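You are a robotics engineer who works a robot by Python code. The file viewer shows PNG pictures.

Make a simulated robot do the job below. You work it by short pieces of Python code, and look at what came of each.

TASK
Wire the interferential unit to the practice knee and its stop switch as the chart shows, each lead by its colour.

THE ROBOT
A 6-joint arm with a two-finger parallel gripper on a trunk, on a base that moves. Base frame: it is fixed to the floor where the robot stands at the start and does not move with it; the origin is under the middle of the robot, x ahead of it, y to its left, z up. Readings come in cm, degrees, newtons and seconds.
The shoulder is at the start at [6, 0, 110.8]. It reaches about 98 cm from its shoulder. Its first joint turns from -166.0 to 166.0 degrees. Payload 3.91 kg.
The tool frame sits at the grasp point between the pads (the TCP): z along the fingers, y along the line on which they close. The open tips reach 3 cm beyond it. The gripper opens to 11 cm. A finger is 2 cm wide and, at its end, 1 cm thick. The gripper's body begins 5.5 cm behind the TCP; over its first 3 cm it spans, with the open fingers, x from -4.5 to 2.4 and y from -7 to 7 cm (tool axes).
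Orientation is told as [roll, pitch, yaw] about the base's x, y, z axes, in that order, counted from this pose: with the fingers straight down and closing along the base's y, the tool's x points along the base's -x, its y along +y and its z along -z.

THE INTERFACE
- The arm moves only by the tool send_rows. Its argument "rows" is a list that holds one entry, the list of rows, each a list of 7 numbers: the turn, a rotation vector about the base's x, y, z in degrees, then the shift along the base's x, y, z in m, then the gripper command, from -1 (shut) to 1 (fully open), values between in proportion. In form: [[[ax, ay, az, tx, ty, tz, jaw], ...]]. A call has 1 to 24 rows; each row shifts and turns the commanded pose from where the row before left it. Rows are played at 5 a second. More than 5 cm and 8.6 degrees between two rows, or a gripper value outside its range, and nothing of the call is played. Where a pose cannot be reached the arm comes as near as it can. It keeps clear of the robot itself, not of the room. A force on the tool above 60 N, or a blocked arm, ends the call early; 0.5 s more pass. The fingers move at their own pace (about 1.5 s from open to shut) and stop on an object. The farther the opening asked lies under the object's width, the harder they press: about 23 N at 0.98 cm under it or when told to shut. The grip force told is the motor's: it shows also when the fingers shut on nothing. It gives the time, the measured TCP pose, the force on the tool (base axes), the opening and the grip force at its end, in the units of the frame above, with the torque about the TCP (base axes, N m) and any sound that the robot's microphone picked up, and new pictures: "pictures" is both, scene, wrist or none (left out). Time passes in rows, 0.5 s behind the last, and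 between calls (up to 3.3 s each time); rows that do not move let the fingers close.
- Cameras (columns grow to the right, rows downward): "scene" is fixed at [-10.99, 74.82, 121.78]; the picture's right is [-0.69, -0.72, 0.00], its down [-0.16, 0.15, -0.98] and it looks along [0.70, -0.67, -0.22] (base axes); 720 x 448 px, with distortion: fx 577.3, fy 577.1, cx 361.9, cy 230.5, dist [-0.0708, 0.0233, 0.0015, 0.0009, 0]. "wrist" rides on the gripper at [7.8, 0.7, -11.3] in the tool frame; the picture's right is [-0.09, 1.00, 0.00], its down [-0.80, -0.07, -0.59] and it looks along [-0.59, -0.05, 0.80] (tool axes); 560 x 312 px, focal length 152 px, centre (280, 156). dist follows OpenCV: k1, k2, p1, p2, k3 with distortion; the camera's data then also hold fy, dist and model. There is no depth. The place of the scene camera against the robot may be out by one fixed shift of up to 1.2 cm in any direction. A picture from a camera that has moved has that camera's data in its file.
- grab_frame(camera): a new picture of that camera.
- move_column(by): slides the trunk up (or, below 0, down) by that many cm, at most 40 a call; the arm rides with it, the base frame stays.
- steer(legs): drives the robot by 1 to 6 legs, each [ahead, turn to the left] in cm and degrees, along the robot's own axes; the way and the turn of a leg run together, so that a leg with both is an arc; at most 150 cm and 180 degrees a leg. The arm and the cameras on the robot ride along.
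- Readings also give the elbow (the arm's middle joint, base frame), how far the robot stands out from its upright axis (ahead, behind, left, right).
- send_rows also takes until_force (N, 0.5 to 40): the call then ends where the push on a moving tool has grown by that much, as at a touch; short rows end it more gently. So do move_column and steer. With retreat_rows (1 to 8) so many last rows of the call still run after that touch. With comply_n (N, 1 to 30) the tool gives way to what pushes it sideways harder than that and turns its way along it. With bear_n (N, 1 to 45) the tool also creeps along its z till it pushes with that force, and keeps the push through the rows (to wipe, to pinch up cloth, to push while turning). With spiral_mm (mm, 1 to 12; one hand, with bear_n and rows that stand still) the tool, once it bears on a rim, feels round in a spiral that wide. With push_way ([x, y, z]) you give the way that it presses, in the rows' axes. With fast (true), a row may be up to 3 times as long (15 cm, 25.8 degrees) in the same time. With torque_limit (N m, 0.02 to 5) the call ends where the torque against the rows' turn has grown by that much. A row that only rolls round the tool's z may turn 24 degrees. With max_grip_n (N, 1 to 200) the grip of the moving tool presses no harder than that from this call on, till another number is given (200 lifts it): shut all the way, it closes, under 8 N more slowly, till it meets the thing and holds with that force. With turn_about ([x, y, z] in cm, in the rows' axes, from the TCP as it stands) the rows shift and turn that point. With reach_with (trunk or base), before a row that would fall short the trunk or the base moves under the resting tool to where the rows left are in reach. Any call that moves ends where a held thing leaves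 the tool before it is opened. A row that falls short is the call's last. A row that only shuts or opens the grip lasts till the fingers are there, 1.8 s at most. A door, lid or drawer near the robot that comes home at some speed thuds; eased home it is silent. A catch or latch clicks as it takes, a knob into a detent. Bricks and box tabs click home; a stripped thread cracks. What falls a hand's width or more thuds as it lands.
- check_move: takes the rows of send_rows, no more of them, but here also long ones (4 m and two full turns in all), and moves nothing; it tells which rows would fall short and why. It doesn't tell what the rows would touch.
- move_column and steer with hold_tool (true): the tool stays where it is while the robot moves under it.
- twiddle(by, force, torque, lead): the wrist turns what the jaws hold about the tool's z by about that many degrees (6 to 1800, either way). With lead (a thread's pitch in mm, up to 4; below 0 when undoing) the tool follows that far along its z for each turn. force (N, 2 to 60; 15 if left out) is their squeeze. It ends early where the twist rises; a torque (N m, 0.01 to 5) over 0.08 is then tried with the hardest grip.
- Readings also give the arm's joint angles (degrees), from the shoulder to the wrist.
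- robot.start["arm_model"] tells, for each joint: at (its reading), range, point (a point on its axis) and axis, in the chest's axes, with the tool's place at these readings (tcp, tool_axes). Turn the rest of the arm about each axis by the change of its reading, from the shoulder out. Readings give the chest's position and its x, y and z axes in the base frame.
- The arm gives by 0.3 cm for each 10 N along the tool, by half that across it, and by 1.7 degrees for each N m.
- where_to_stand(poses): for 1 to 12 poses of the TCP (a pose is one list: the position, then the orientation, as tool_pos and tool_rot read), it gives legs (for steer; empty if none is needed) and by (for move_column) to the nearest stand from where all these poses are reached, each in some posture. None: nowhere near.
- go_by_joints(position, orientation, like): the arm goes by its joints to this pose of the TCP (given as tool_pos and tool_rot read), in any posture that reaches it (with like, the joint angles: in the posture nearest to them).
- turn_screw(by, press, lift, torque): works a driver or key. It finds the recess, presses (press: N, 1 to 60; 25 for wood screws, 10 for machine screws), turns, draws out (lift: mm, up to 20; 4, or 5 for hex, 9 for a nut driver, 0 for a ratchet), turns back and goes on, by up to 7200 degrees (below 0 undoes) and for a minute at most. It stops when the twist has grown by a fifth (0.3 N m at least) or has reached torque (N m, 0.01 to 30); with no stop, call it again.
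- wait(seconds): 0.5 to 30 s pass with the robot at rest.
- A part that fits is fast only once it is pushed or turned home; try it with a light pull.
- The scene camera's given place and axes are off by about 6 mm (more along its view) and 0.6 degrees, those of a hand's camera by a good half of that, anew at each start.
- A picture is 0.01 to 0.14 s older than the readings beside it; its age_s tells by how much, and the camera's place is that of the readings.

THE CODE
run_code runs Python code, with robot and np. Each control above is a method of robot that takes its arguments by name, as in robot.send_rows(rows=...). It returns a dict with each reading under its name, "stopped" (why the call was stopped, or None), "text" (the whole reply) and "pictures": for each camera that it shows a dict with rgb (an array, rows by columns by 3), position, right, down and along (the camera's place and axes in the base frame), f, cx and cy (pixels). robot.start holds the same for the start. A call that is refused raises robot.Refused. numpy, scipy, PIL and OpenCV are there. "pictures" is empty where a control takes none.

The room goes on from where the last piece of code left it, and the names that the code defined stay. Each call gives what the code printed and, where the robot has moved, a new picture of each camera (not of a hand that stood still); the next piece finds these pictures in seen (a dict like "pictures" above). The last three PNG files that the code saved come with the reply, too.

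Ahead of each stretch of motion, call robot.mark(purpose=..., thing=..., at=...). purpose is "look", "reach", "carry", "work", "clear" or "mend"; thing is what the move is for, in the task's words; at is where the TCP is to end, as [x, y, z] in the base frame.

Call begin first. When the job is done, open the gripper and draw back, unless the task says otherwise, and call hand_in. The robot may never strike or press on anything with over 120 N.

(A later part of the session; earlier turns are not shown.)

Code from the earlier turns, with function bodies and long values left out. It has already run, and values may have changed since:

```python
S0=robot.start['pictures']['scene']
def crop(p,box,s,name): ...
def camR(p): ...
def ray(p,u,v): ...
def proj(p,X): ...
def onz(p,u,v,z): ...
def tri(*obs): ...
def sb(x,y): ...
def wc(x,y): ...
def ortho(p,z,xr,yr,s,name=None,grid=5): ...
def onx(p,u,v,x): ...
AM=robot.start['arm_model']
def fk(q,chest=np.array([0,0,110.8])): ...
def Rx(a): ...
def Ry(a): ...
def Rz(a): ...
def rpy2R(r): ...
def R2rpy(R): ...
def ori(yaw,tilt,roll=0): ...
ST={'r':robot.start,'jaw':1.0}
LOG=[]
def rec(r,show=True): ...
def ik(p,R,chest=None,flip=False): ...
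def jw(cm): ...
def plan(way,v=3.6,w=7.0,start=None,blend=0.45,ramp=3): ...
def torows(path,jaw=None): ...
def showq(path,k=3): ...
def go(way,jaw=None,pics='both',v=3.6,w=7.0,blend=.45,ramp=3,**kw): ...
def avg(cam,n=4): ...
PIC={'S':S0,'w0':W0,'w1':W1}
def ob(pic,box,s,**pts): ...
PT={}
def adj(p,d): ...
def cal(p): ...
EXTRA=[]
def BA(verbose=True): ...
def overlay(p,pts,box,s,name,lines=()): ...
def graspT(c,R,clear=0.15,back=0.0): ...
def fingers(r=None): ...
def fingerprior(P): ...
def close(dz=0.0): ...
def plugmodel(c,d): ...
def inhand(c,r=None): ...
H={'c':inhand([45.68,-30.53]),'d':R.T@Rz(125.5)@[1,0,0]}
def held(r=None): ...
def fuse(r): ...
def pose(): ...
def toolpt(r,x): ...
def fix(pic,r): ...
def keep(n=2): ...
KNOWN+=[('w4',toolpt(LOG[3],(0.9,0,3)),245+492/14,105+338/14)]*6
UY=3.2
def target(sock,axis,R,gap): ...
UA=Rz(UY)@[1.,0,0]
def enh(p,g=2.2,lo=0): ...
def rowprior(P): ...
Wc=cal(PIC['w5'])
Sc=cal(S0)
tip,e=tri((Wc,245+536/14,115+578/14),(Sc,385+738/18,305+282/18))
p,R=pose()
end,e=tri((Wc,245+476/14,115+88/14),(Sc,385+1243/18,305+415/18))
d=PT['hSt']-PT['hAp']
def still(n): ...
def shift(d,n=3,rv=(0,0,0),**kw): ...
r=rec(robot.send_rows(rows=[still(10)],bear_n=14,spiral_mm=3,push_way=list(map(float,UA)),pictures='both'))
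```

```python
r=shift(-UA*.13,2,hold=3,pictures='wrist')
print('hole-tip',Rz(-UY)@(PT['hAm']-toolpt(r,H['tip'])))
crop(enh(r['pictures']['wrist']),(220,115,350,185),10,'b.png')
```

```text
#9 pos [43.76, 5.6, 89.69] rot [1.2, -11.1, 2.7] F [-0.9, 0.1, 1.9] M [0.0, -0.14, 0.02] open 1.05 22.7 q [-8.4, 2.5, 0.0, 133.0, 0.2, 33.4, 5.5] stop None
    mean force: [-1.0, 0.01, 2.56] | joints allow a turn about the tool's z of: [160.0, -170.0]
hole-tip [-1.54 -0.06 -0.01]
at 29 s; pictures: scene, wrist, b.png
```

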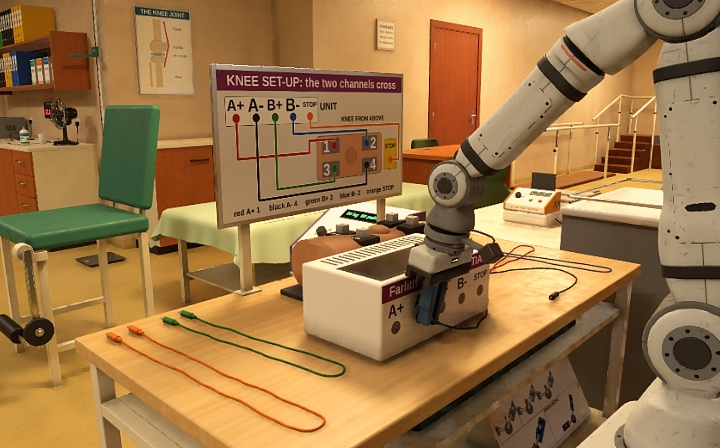

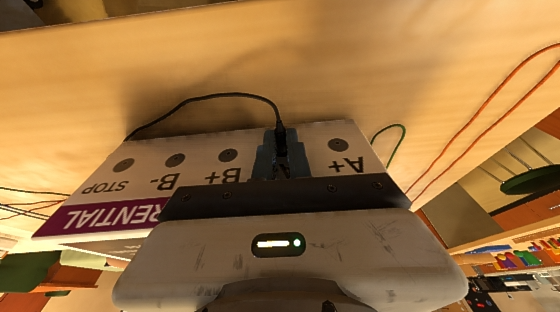

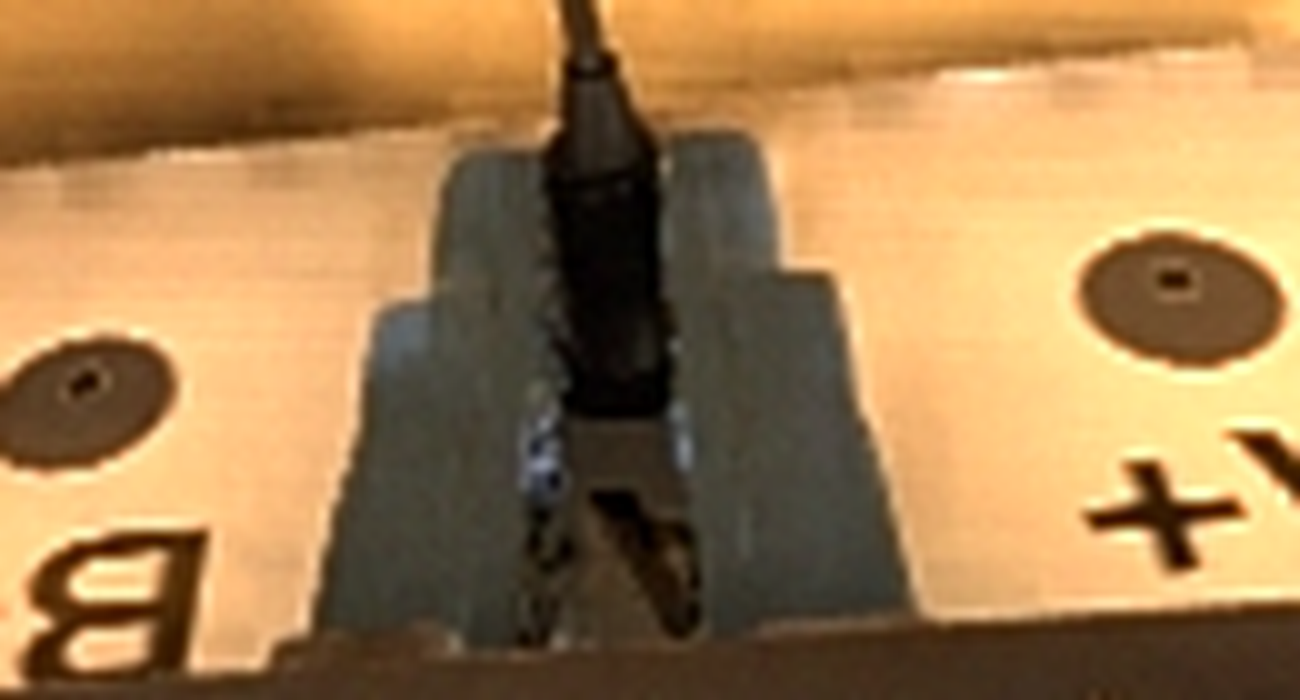

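```python
r=shift(-UA*.11,2,hold=3,pictures='wrist')
print('hole-tip',Rz(-UY)@(PT['hAm']-toolpt(r,H['tip'])))
S=avg('scene',3)
crop(S,(470,225,630,315),9,'a.png')
print(onz(cal(S),554,296,82.65))
ortho(cal(S),82.3,(33,85),(-75,-10),16,'b.png',5)
```

```text
#10 pos [43.75, 5.61, 89.7] rot [1.1, -11.1, 2.6] F [1.6, -2.5, 0.2] M [-0.06, -0.13, -0.07] open 1.05 22.7 q [-8.6, 2.5, 0.0, 133.0, -0.1, 33.4, 5.9] stop None
    mean force: [1.32, -1.91, 0.38] | joints allow a turn about the tool's z of: [160.0, -180.0]
hole-tip [-1.55 -0.1   0.03]
[ 41.59 -32.15  82.65]
at 30 s; pictures: scene, wrist, a.png, b.png
```

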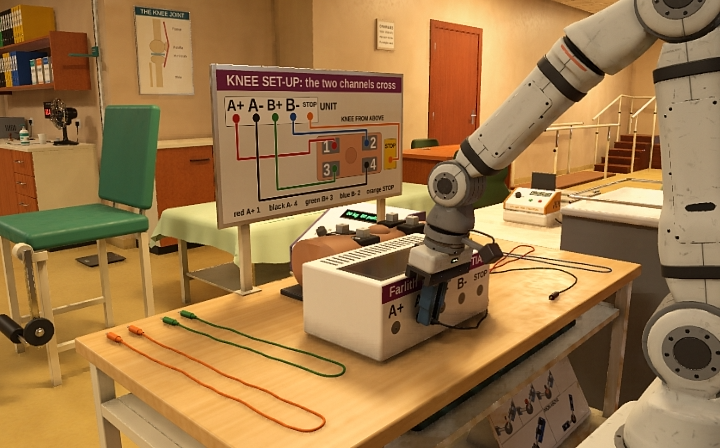

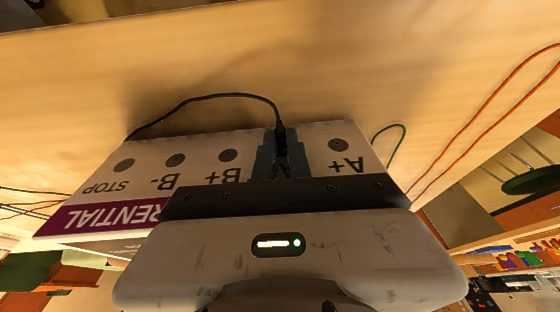

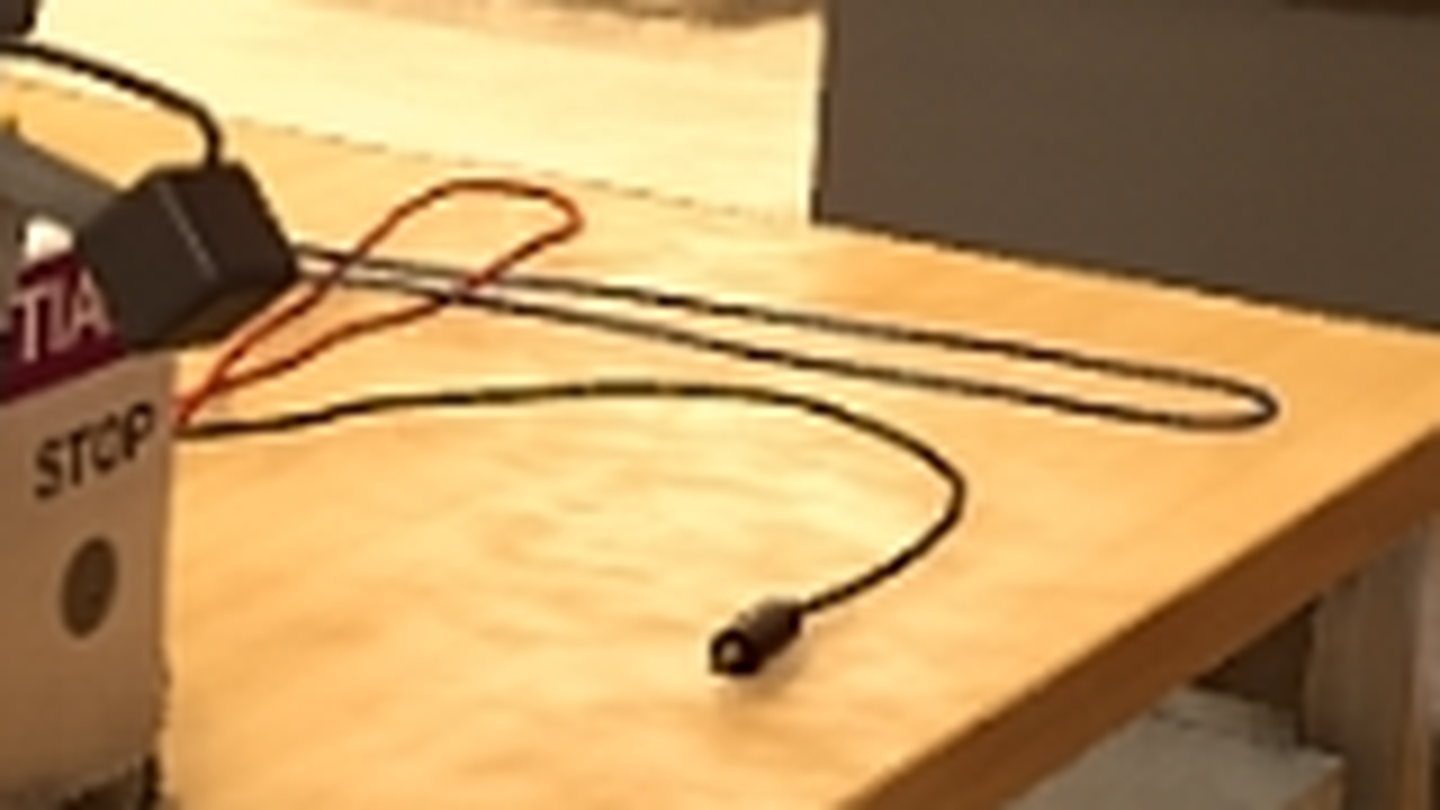

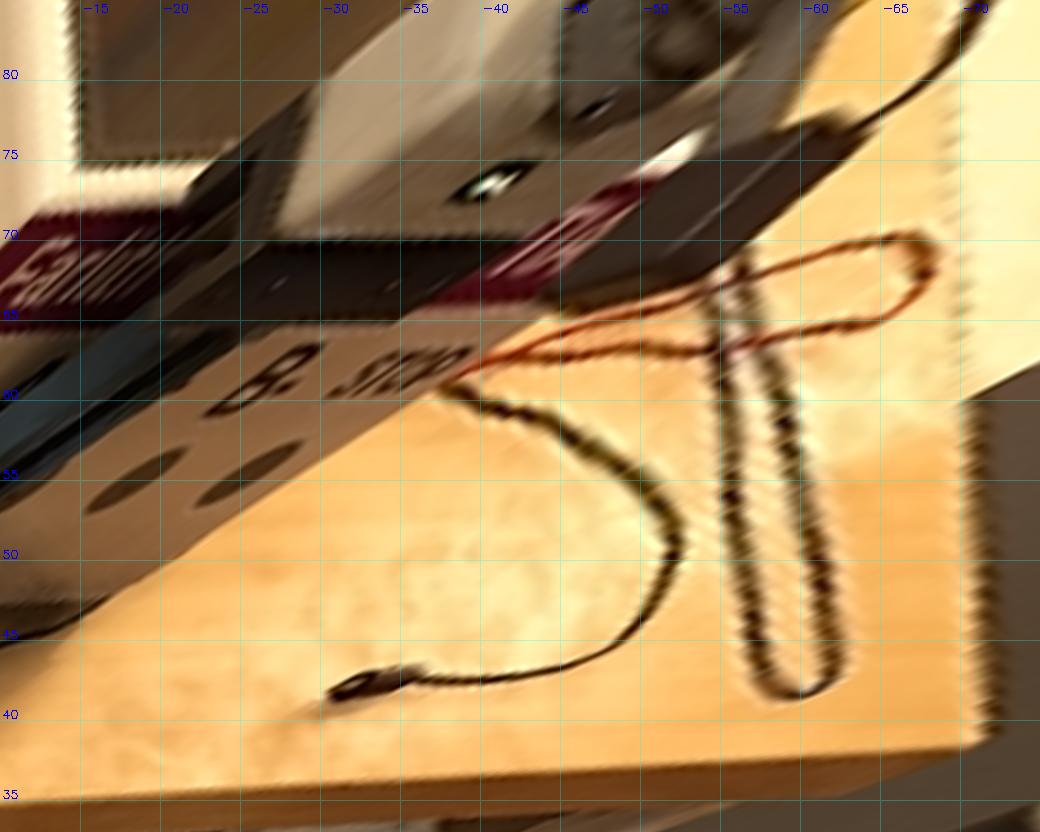

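```python
def release(to=3.4):
    r=rec(robot.send_rows(rows=[[[0,0,0,0,0,0,jw(to)]]]),False);ST['jaw']=jw(to);return r
def go(way,jaw=None,pics='both',v=3.6,w=7.0,blend=.45,ramp=3,pre=None,**kw):
    path=plan(way,v,w,blend=blend,ramp=ramp)
    j0=ST['jaw']
    if pre is not None: ST['jaw']=jw(pre)
    rows=torows(path,jaw)
    if pre is not None: rows=[[0,0,0,0,0,0,jw(pre)]]+rows
    ST['jaw']=j0
    Q=np.array([ik(*a) for a in path]);lim=np.array(AM['range'])
    if np.isnan(Q).any() or (Q<lim[:,0]-.1).any() or (Q>lim[:,1]+.1).any() or np.abs(np.diff(Q,axis=0)).max()>30:
        showq(path,1);raise Exception('path out of range')
    nc=int(np.ceil(len(rows)/24));k=int(np.ceil(len(rows)/nc))
    for i in range(nc):
        rs=rows[i*k:(i+1)*k]
        r=rec(robot.send_rows(rows=[rs],pictures=pics if i==nc-1 else 'none',**kw));ST['jaw']=rs[-1][6]
        if r['stopped']: break
    return r
TZ=82.0
c=np.array([42.0,-32.8]);az=105
Rg=ori(az-180,-45);G=graspT(c,Rg);p,R=pose()
way=[(p+[-2.5,0,4],R),((42,-18,95),ori(-40,-18)),(G+[0,0,5],Rg)]
showq(plan(way))
robot.mark(purpose='reach',thing='black lead, second plug',at=list(map(float,G)))
r=go(way,pre=3.4)
W=keep()
crop(W,(0,0,560,220),3,'a.png')
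ortho(cal(W),82.63,(37,47),(-39,-27),70,'b.png',1)
crop(enh(r['pictures']['scene'],1.5),(385,285,495,350),12,'c.png')
```

```text
0 [43.68  5.57 89.68] [ -9.   3.   0. 133.  -0.  33.   6.]
3 [41.27  4.41 93.66] [ -7.  -4.   0. 133.   1.  41.   6.]
6 [41.54 -4.86 94.26] [ 10.   1.   0. 126.   4.  55.   4.]
9 [ 41.86 -14.06  94.55] [ 24.  10.   0. 115.   5.  68.   7.]
12 [ 42.1  -22.39  93.51] [ 35.  21.   0. 103.   8.  80.  11.]
15 [ 42.27 -29.93  91.29] [45. 34.  0. 90. 14. 92. 16.]
18 [ 42.37 -34.17  89.98] [50. 42.  0. 81. 18. 99. 21.]
#11 pos [42.15, -34.2, 89.95] rot [0.0, 45.4, -74.9] F [0.5, 0.1, -0.2] M [0.03, 0.03, 0.0] open 3.37 0.1 q [50.3, 41.6, 0.0, 80.9, 17.5, 99.5, 20.9] stop None
    joints allow a turn about the tool's z of: [150.0, -190.0]
w6
at 34 s; pictures: scene, wrist, a.png, b.png, c.png
```

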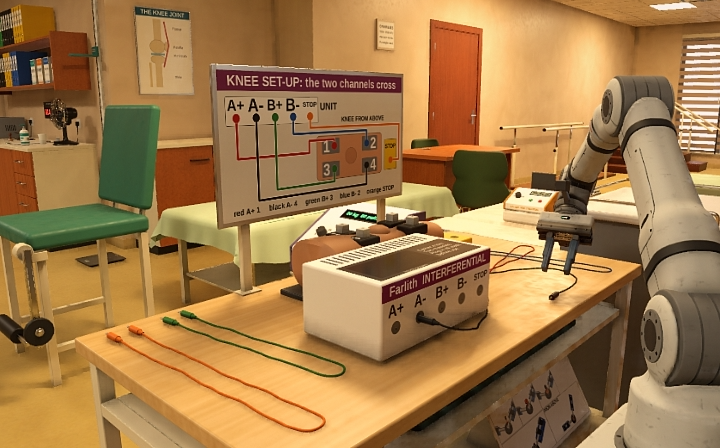

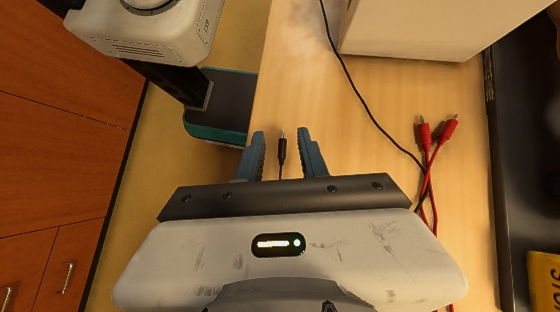

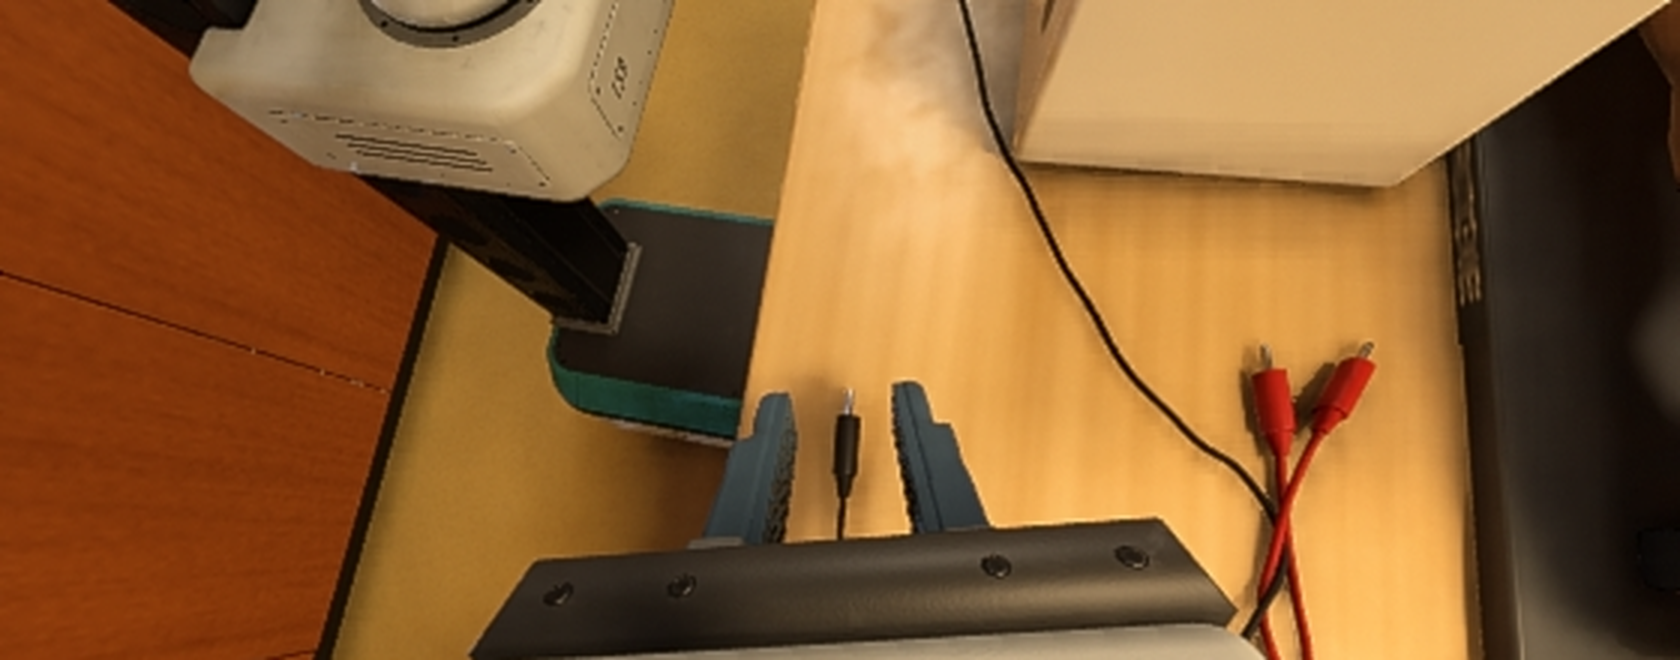

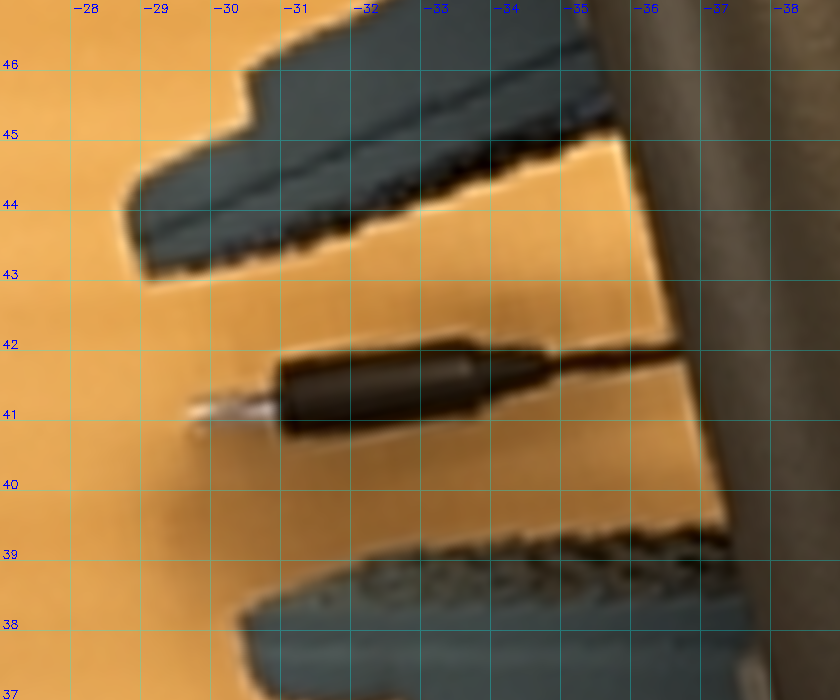

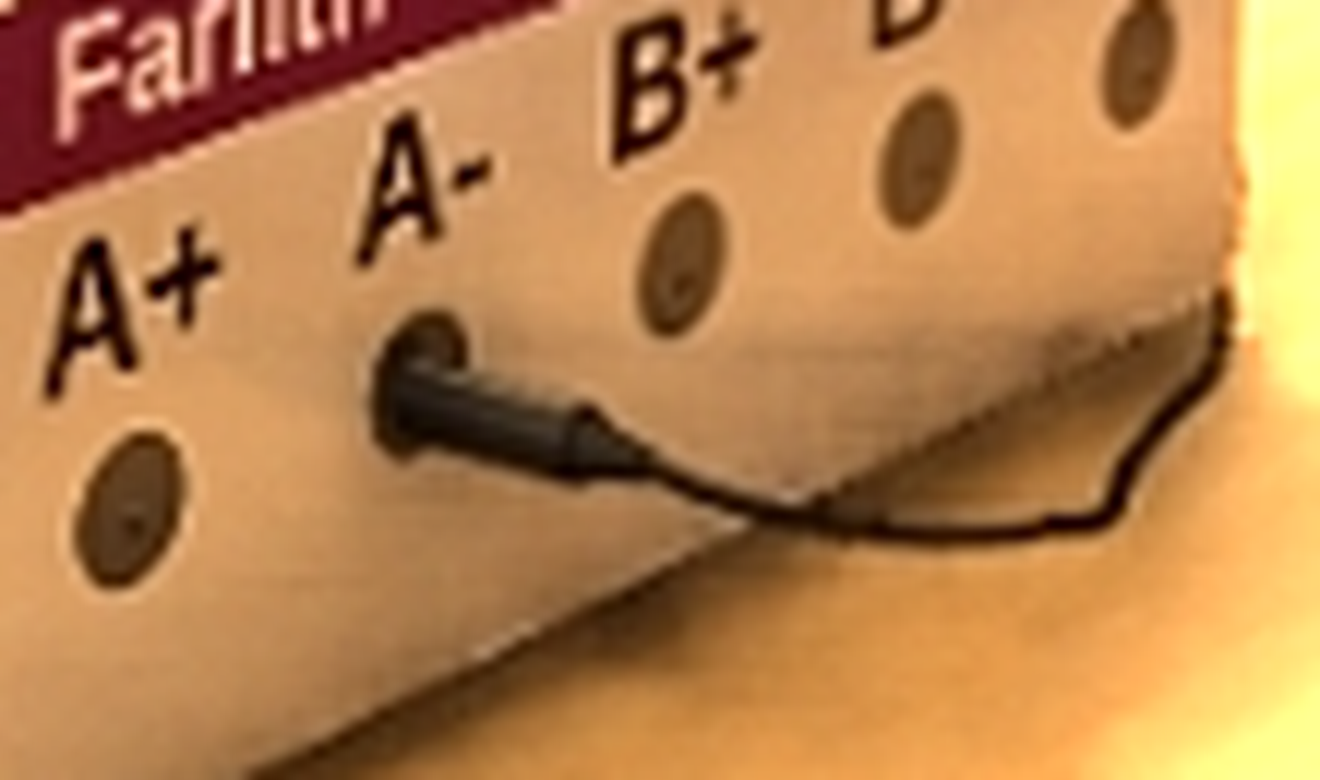

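```python
def pick(tip,rear,tilt,back=0.0,dyaw=0,clear=0.1,zc=82.63,jaw=None,side=0):
    tip=np.array(tip,float);rear=np.array(rear,float);d=(tip-rear);L=np.linalg.norm(d);d/=L;c=(tip+rear)/2-.1*d
    az=np.degrees(np.arctan2(d[1],d[0]));print('len',L,'az',az,'c',c)
    Rg=ori(az+dyaw-(180 if tilt<0 else 0),tilt);G=graspT(c-back*d+side*np.array([-d[1],d[0]]),Rg,clear)+[0,0,zc-82.63]
    r=go([(G,Rg)],v=1.3,ramp=2.5,pics='wrist',jaw=jaw)
    if r['stopped'] or np.linalg.norm(r['contact_force'])>6: return r
    r=close();p,R=pose()
    ct=R.T@(np.array([*c,zc])-p);ct[1]=0;dd=R.T@Rz(az+dyaw)@[1,0,0];dd[1]=0;dd/=np.linalg.norm(dd)
    H.update(c=ct,d=dd,tip=ct+dd*2.8);print(H)
    W=keep()
    overlay(enh(W,1.3),[],(245,100,325,180),11,'a.png',held())
    S=r['pictures']['scene'];u=proj(cal(S),[*c,zc]).round().astype(int)
    overlay(S,[],(u[0]-40,u[1]-35,u[0]+40,u[1]+20),12,'b.png',held())
    return r
r=pick((41.07,-29.65),(41.8,-34.9),-45,back=.45)
```

```text
len 5.300509409481318 az 97.91608496286757 c [ 41.45 -32.37]
#12 pos [41.86, -34.05, 84.86] rot [0.4, 45.0, -81.9] F [0.0, 0.4, 0.1] M [-0.02, -0.01, -0.03] open 3.37 0.0 q [52.1, 43.9, 0.0, 85.5, 21.0, 91.3, 22.7] stop None
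    joints allow a turn about the tool's z of: [150.0, -190.0]
#13 pos [41.88, -34.06, 84.82] rot [0.4, 45.0, -82.0] F [0.7, 0.4, 0.0] M [0.0, 0.01, 0.01] open 1.09 23.1 q [52.1, 44.0, 0.0, 85.4, 21.0, 91.3, 22.7] stop None
    mean force: [-0.13, -0.09, 0.08] | joints allow a turn about the tool's z of: [150.0, -190.0]
{'c': array([-0.26,  0.  ,  2.88]), 'd': array([0.71, 0.  , 0.71]), 'tip': array([1.72, 0.  , 4.86])}
w7
at 37 s; pictures: scene, wrist, a.png, b.png
```

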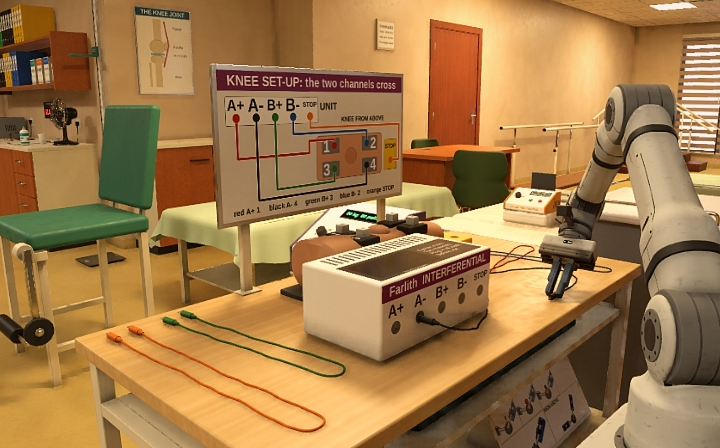

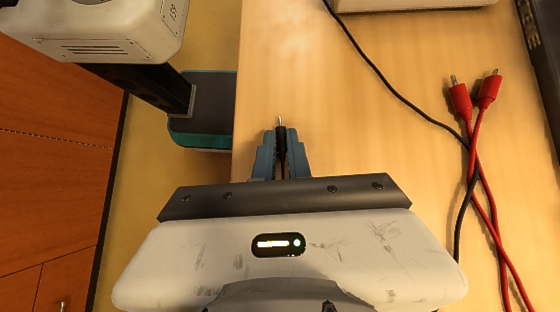

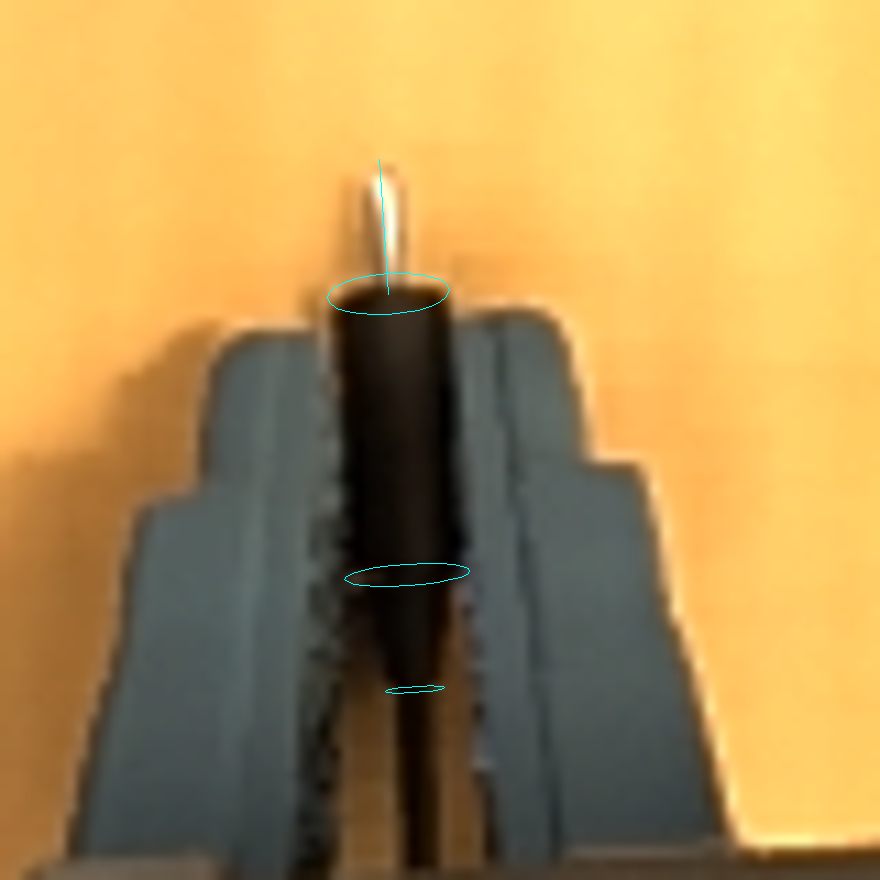

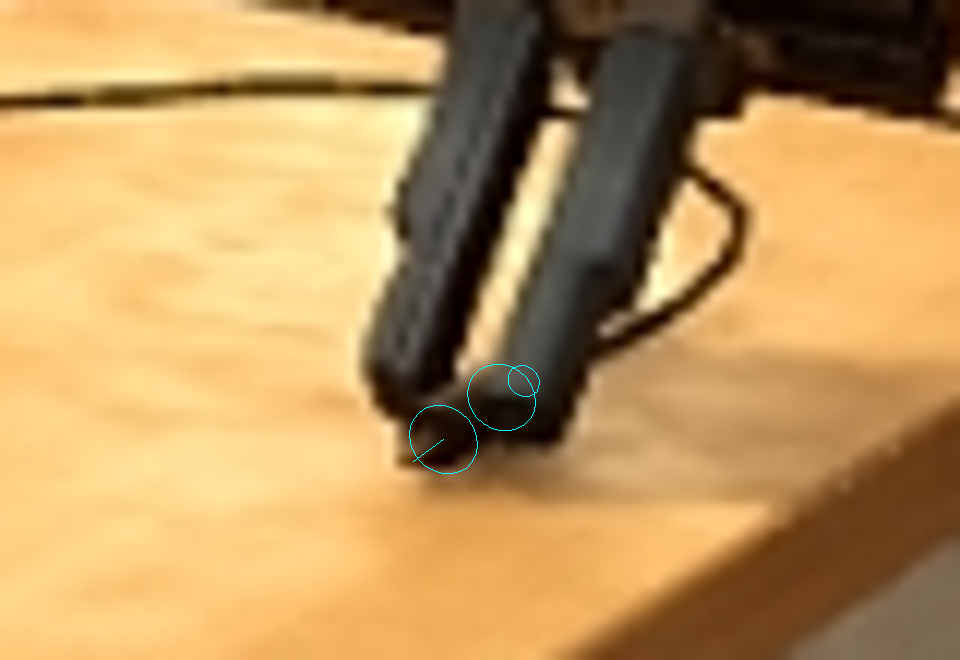

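```python
DN=np.array([0,0,-1.])
def target(sock,axis,R,gap): return np.array(sock)-np.array(axis)*gap-R@H['tip']
Ri=ori(5,45);T=target(PT['k4'],DN,Ri,1.8);p,R=pose()
way=[(p+[1.5,-1,8],ori(-74,-35)),((62,-31,105),ori(-20,22)),(T,Ri)]
showq(plan(way))
robot.mark(purpose='carry',thing='black lead to knee pad 4',at=list(map(float,T+DN*3.2)))
r=go(way,v=3)
W=keep(4);S=avg('scene',4)
overlay(W,[PT['k4'],PT['k2']],(220,70,400,160),8,'a.png',held())
crop(W,(250,80,320,140),14,'b.png')
overlay(S,[PT['k4'],PT['k2']],(380,180,440,230),16,'c.png',held())
```

```text
0 [ 41.86 -34.18  84.85] [52. 44.  0. 86. 21. 91. 23.]
3 [ 43.   -34.88  90.62] [50. 39.  0. 82. 16. 93. 22.]
6 [ 47.34 -34.29  95.44] [44. 33.  0. 80. 11. 88. 16.]
9 [ 52.34 -33.17  98.71] [38. 29.  0. 79.  8. 78.  7.]
12 [ 57.35 -32.04 101.97] [34. 26.  0. 79.  6. 67. -2.]
15 [ 62.57 -30.34 104.13] [ 30.  24.   0.  81.   8.  53. -14.]
18 [ 68.39 -26.98 103.17] [ 28.  25.   0.  84.  25.  39. -39.]
21 [ 71.77 -24.86 102.21] [ 27.  28.   0.  85.  42.  34. -60.]
#14 pos [71.85, -24.72, 102.19] rot [-0.5, -45.1, 5.2] F [0.2, -0.9, -0.4] M [0.02, -0.02, -0.01] open 1.09 22.9 q [26.8, 27.8, 0.0, 84.9, 41.5, 33.9, -60.1] stop None
    joints allow a turn about the tool's z of: [230.0, -110.0]
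w8
at 42 s; pictures: scene, wrist, a.png, b.png, c.png
```

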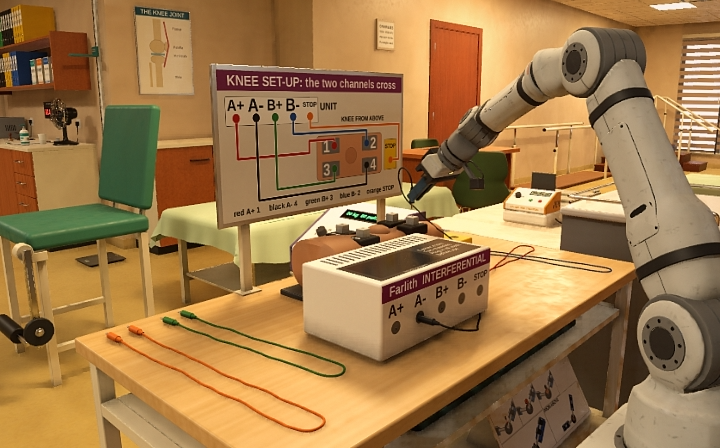

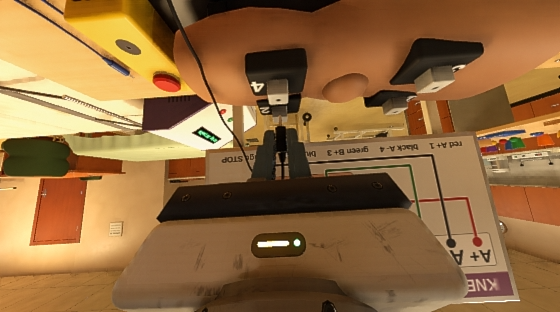

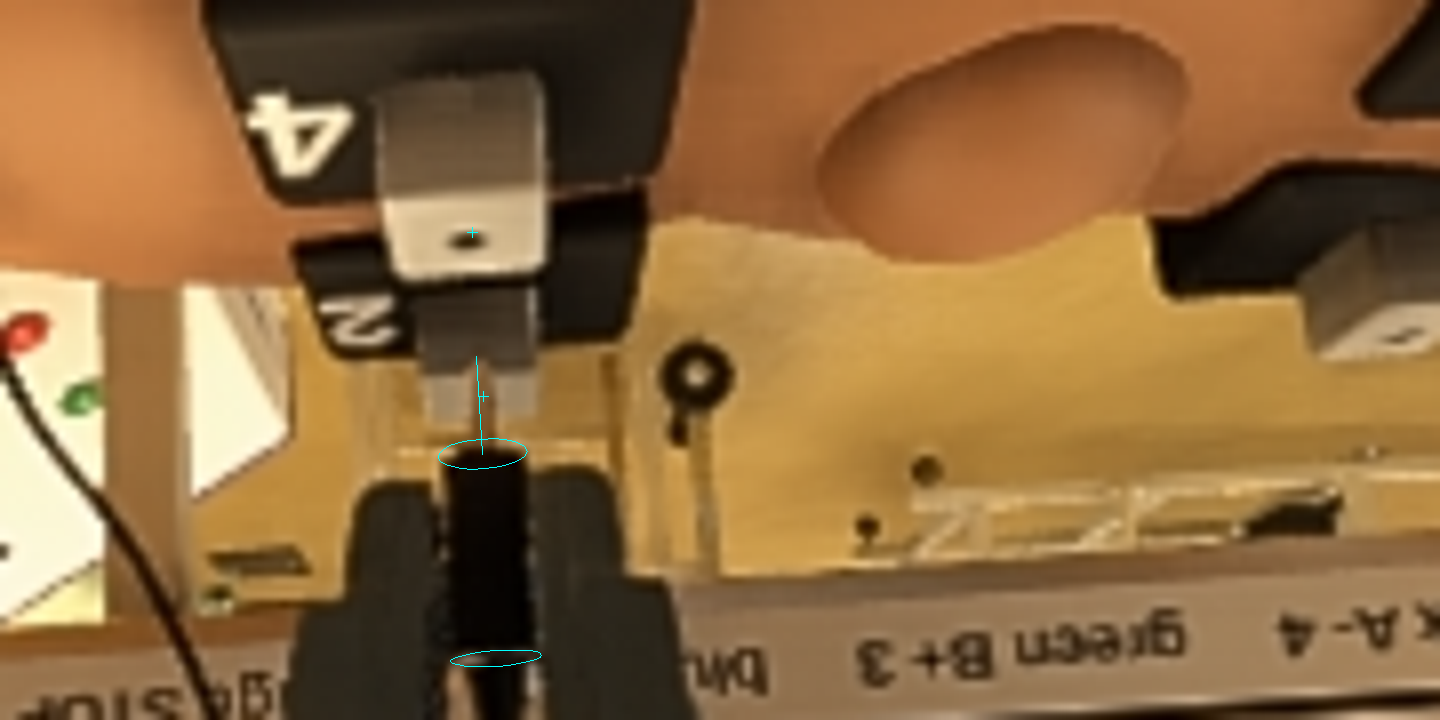

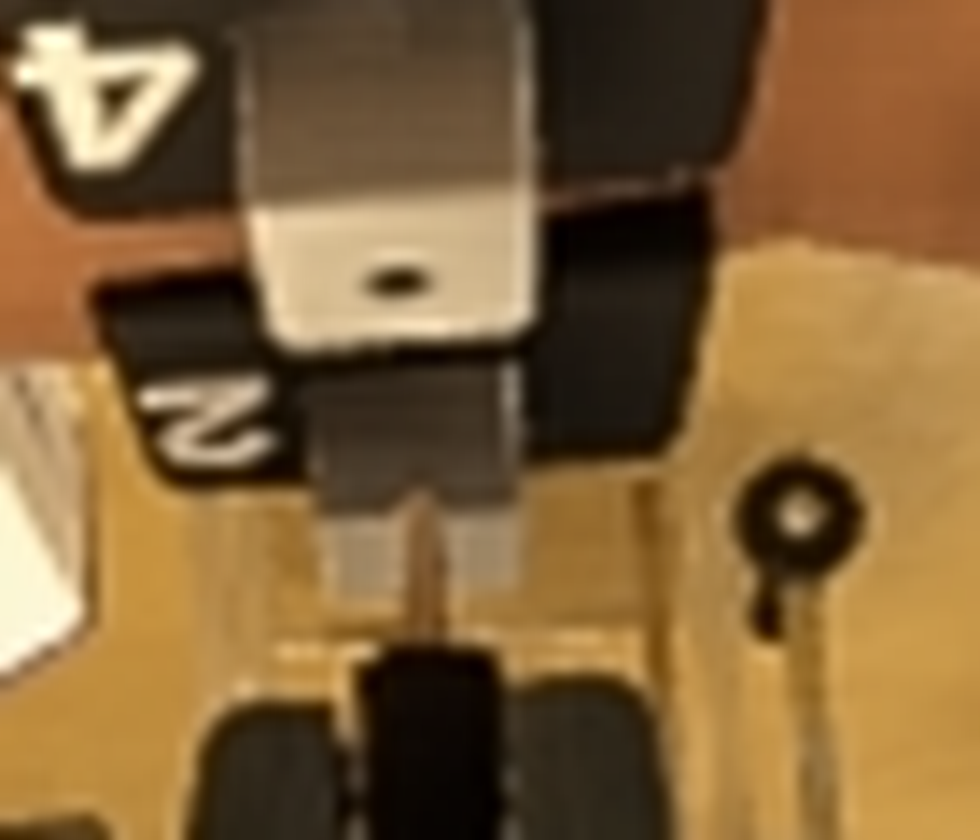

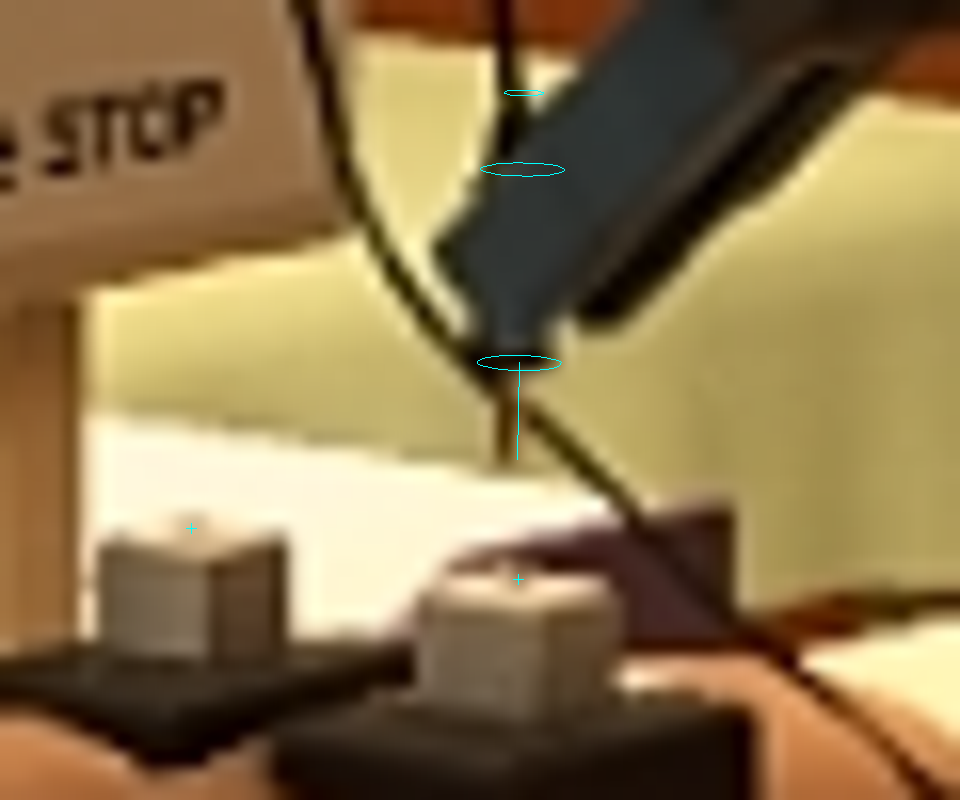

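```python
crop(W,(370,50,470,125),12,'a.png')
crop(W,(90,20,200,105),10,'b.png')
S8=S
crop(S,(325,200,425,245),15,'c.png')
```

```text
at 42 s; pictures: a.png, b.png, c.png
```

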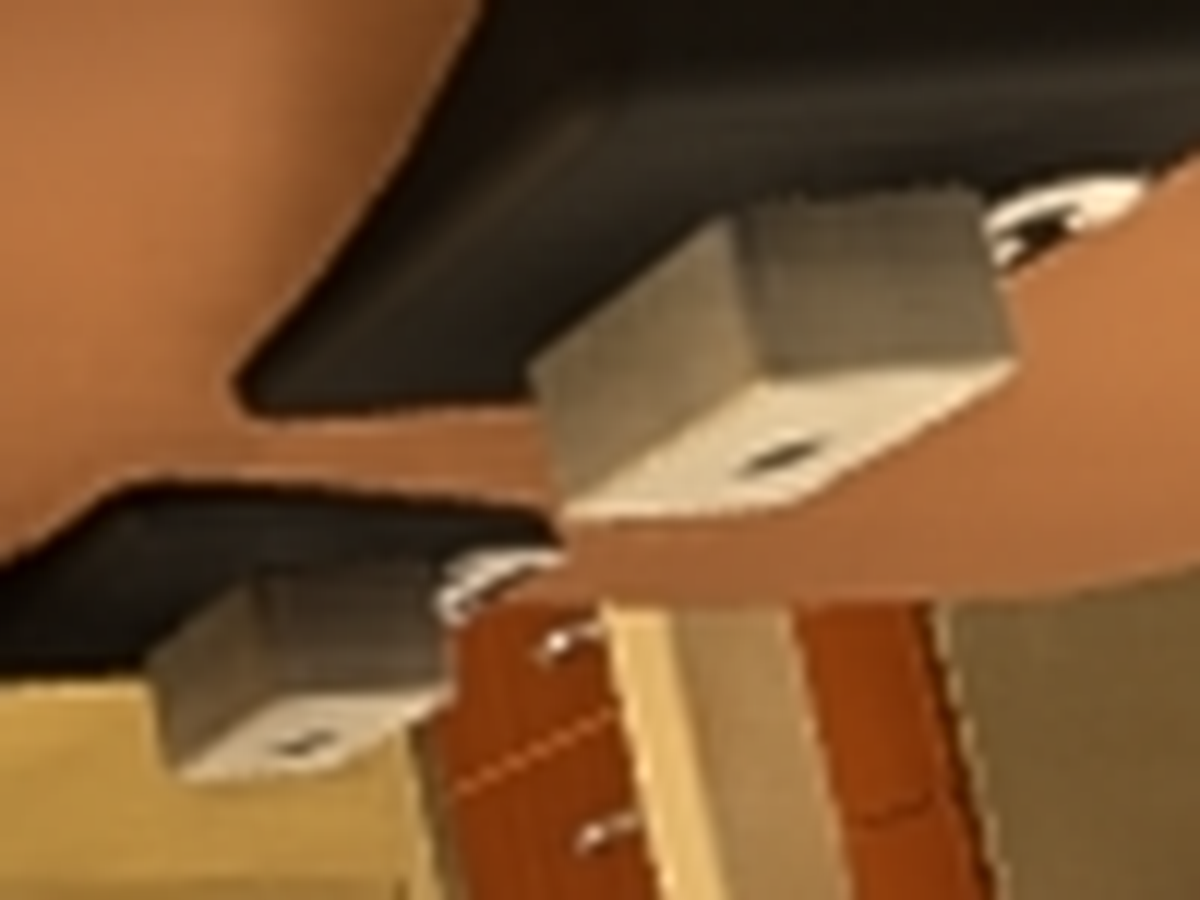

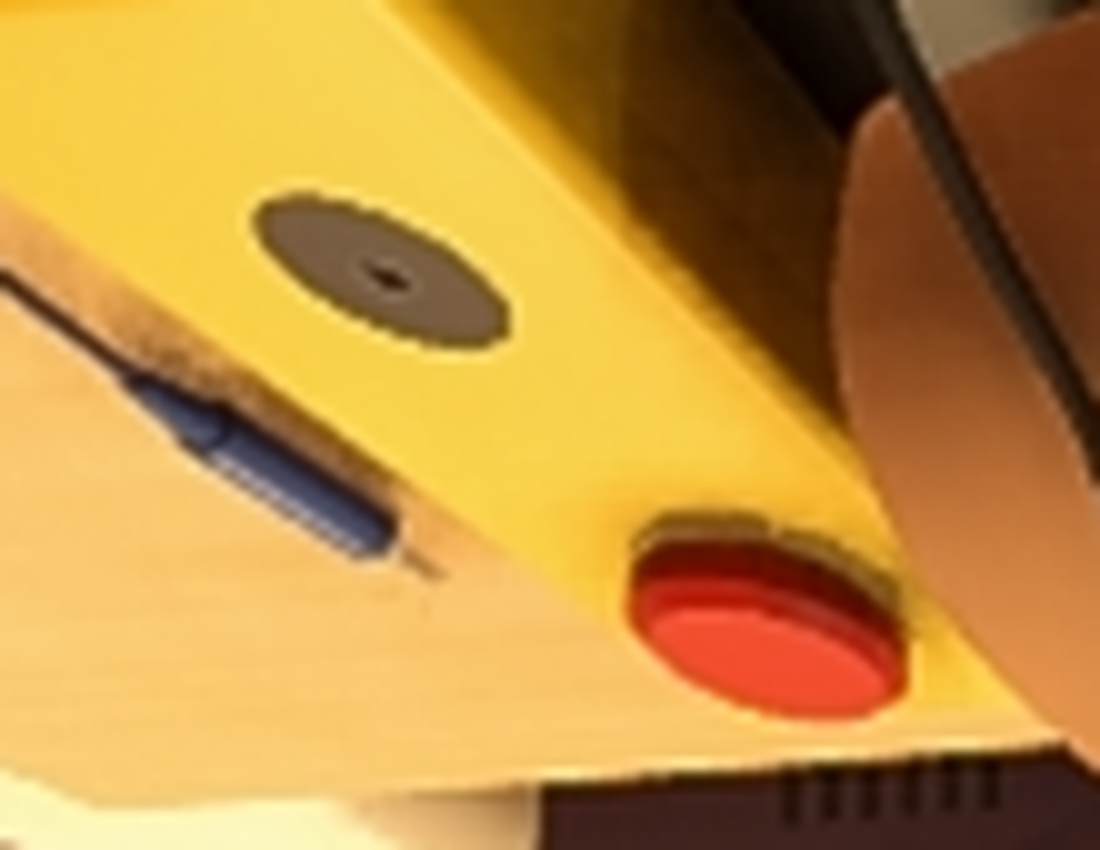

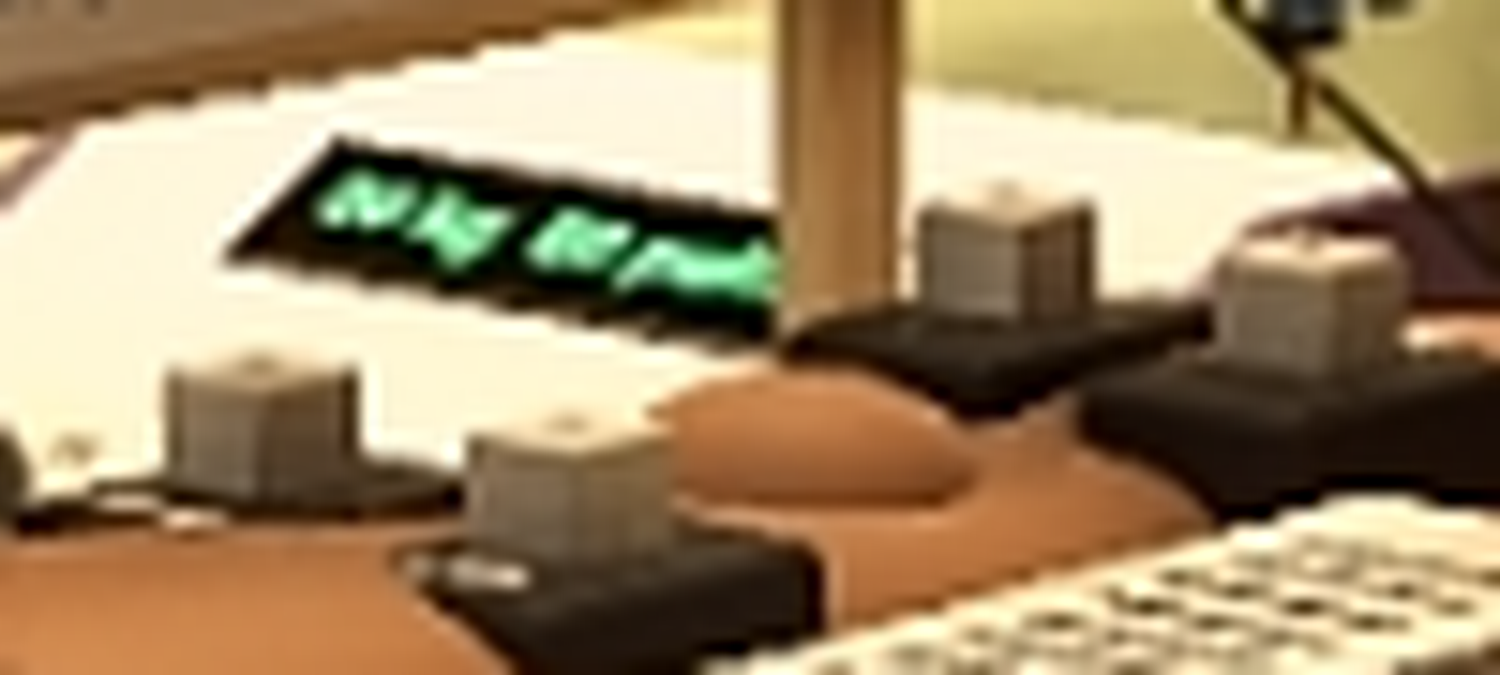

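```python
ob('w8',(250,80),14,k4=(397,282),t8=(421,492));ob('w8',(370,50),12,k3=(781,458),k1=(305,744));ob('w8',(90,20),10,sw=(385,277))
ob('S',(325,200),15,k1=(260,365),k3=(571,424),k2=(1007,193),k4=(1310,241),t8=(1298,137))
EXTRA.append(lambda P:np.r_[(P['k1']-P['k3']-P['k2']+P['k4'])/.05,(P['k2'][2]-P['k4'][2])/.02,(P['k3'][2]-P['k4'][2])/.03])
T8=toolpt(LOG[14],H['tip']-H['d']*.07);EXTRA.append(lambda P:(P['t8']-T8)/.1)
BA(['k1','k2','k3','k4','sw','t8','hAp','hSt'])
print(T8,PT['k4']-PT['t8'])
```

```text
cost 12.969445726714754 w [-0.15 -0.17 -0.03 -0.27  0.16  0.12] [0.04 0.05 0.07 0.12 0.09 0.09] S [0.57 0.48 0.1  0.22 0.43 0.09]
hAp [45.33 11.84 86.95] [0.09 0.07 0.06]
hSt [ 46.72 -12.89  86.95] [0.1  0.11 0.07]
k1 [78.93 -7.45 95.75] [0.09 0.09 0.06]
k2 [ 80.03 -24.36  95.79] [0.1  0.09 0.05]
k3 [72.94 -7.84 95.77] [0.08 0.09 0.05]
k4 [ 74.03 -24.73  95.79] [0.08 0.06 0.05]
sw [ 74.62 -41.95  88.11] [0.09 0.09 0.09]
t8 [ 74.14 -24.63  97.51] [0.08 0.05 0.05]
big [] known [ 0.06  0.26 -0.3  -0.09  0.03 -0.31 -0.08  0.26  0.02 -0.1   0.02 -0.1   0.02 -0.1   0.02 -0.1   0.02 -0.1   0.02 -0.1   0.65  0.43]
[ 74.09 -24.71  97.57] [-0.11 -0.1  -1.72]
at 42 s; pictures: none, as the robot has not moved
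```

```python
def views(r,X,g=1.5):
    crop(enh(r['pictures']['wrist'],g),(225,85,345,175),10,'a.png')
    S=r['pictures'].get('scene') or avg('scene',1);u=proj(cal(S),X).round().astype(int)
    crop(enh(S,g),(u[0]-35,u[1]-32,u[0]+45,u[1]+23),12,'b.png')
def insert(hole,tip,axis,name,bear=14):
    p,R=pose();H['tip']=R.T@(tip-p);H['hole']=hole;H['ax']=axis
    robot.mark(purpose='work',thing=name,at=list(map(float,p+hole-tip+axis*1.4)))
    r=shift(hole-tip-axis*.2,4)
    r=rec(robot.send_rows(rows=[still(10)],bear_n=bear,spiral_mm=3,push_way=list(map(float,axis)),pictures='both'))
    print('tip-hole',toolpt(r,H['tip'])-hole,'depth',(toolpt(r,H['tip'])-hole)@axis)
    views(r,hole);return r
r=insert(PT['k4'],PT['t8']+[0,-.02,0],DN,'black lead into knee pad 4')
print(r.keys())
```

```text
#15 pos [71.68, -24.77, 100.82] rot [-0.3, -45.1, 5.2] F [0.3, 0.5, -0.1] M [-0.04, 0.0, -0.01] open 1.09 22.9 q [27.0, 28.2, 0.0, 86.4, 43.6, 32.6, -62.6] stop None
    joints allow a turn about the tool's z of: [230.0, -110.0]
#16 pos [71.53, -24.93, 99.1] rot [-0.5, -47.9, 4.8] F [-2.0, 1.2, 3.2] M [0.08, 0.0, 0.08] open 1.09 23.0 q [27.2, 28.5, 0.0, 90.2, 53.6, 28.6, -72.6] stop stopped in row 10: it sank and bears again, or is held from two sides; the commanded pose is now the measured one
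    mean force: [0.28, -0.38, 5.92] | joints allow a turn about the tool's z of: [240.0, -100.0] | the tool went since the first touch: [-0.12, 0.0, -0.68] | heard: snap | stopped in row 10: it sank and bears again, or is held from two sides; the commanded pose is now the measured one
tip-hole [-0.03  0.01 -1.31] depth 1.3139353584469688
dict_keys(['stopped', 'text', 'clock', 'tool_pos', 'tool_rot', 'contact_force', 'mean force', 'moment', 'opening', 'grip_force', 'joint angles', 'elbow', "joints allow a turn about the tool's z of", 'the tool went since the first touch', 'trunk travel left (down, up)', 'robot x, y, heading', 'stands out', 'chest position', 'chest axes', 'heard', 'stopped in row 10', 'pictures', '_f'])
at 48 s; pictures: scene, wrist, a.png, b.png
```

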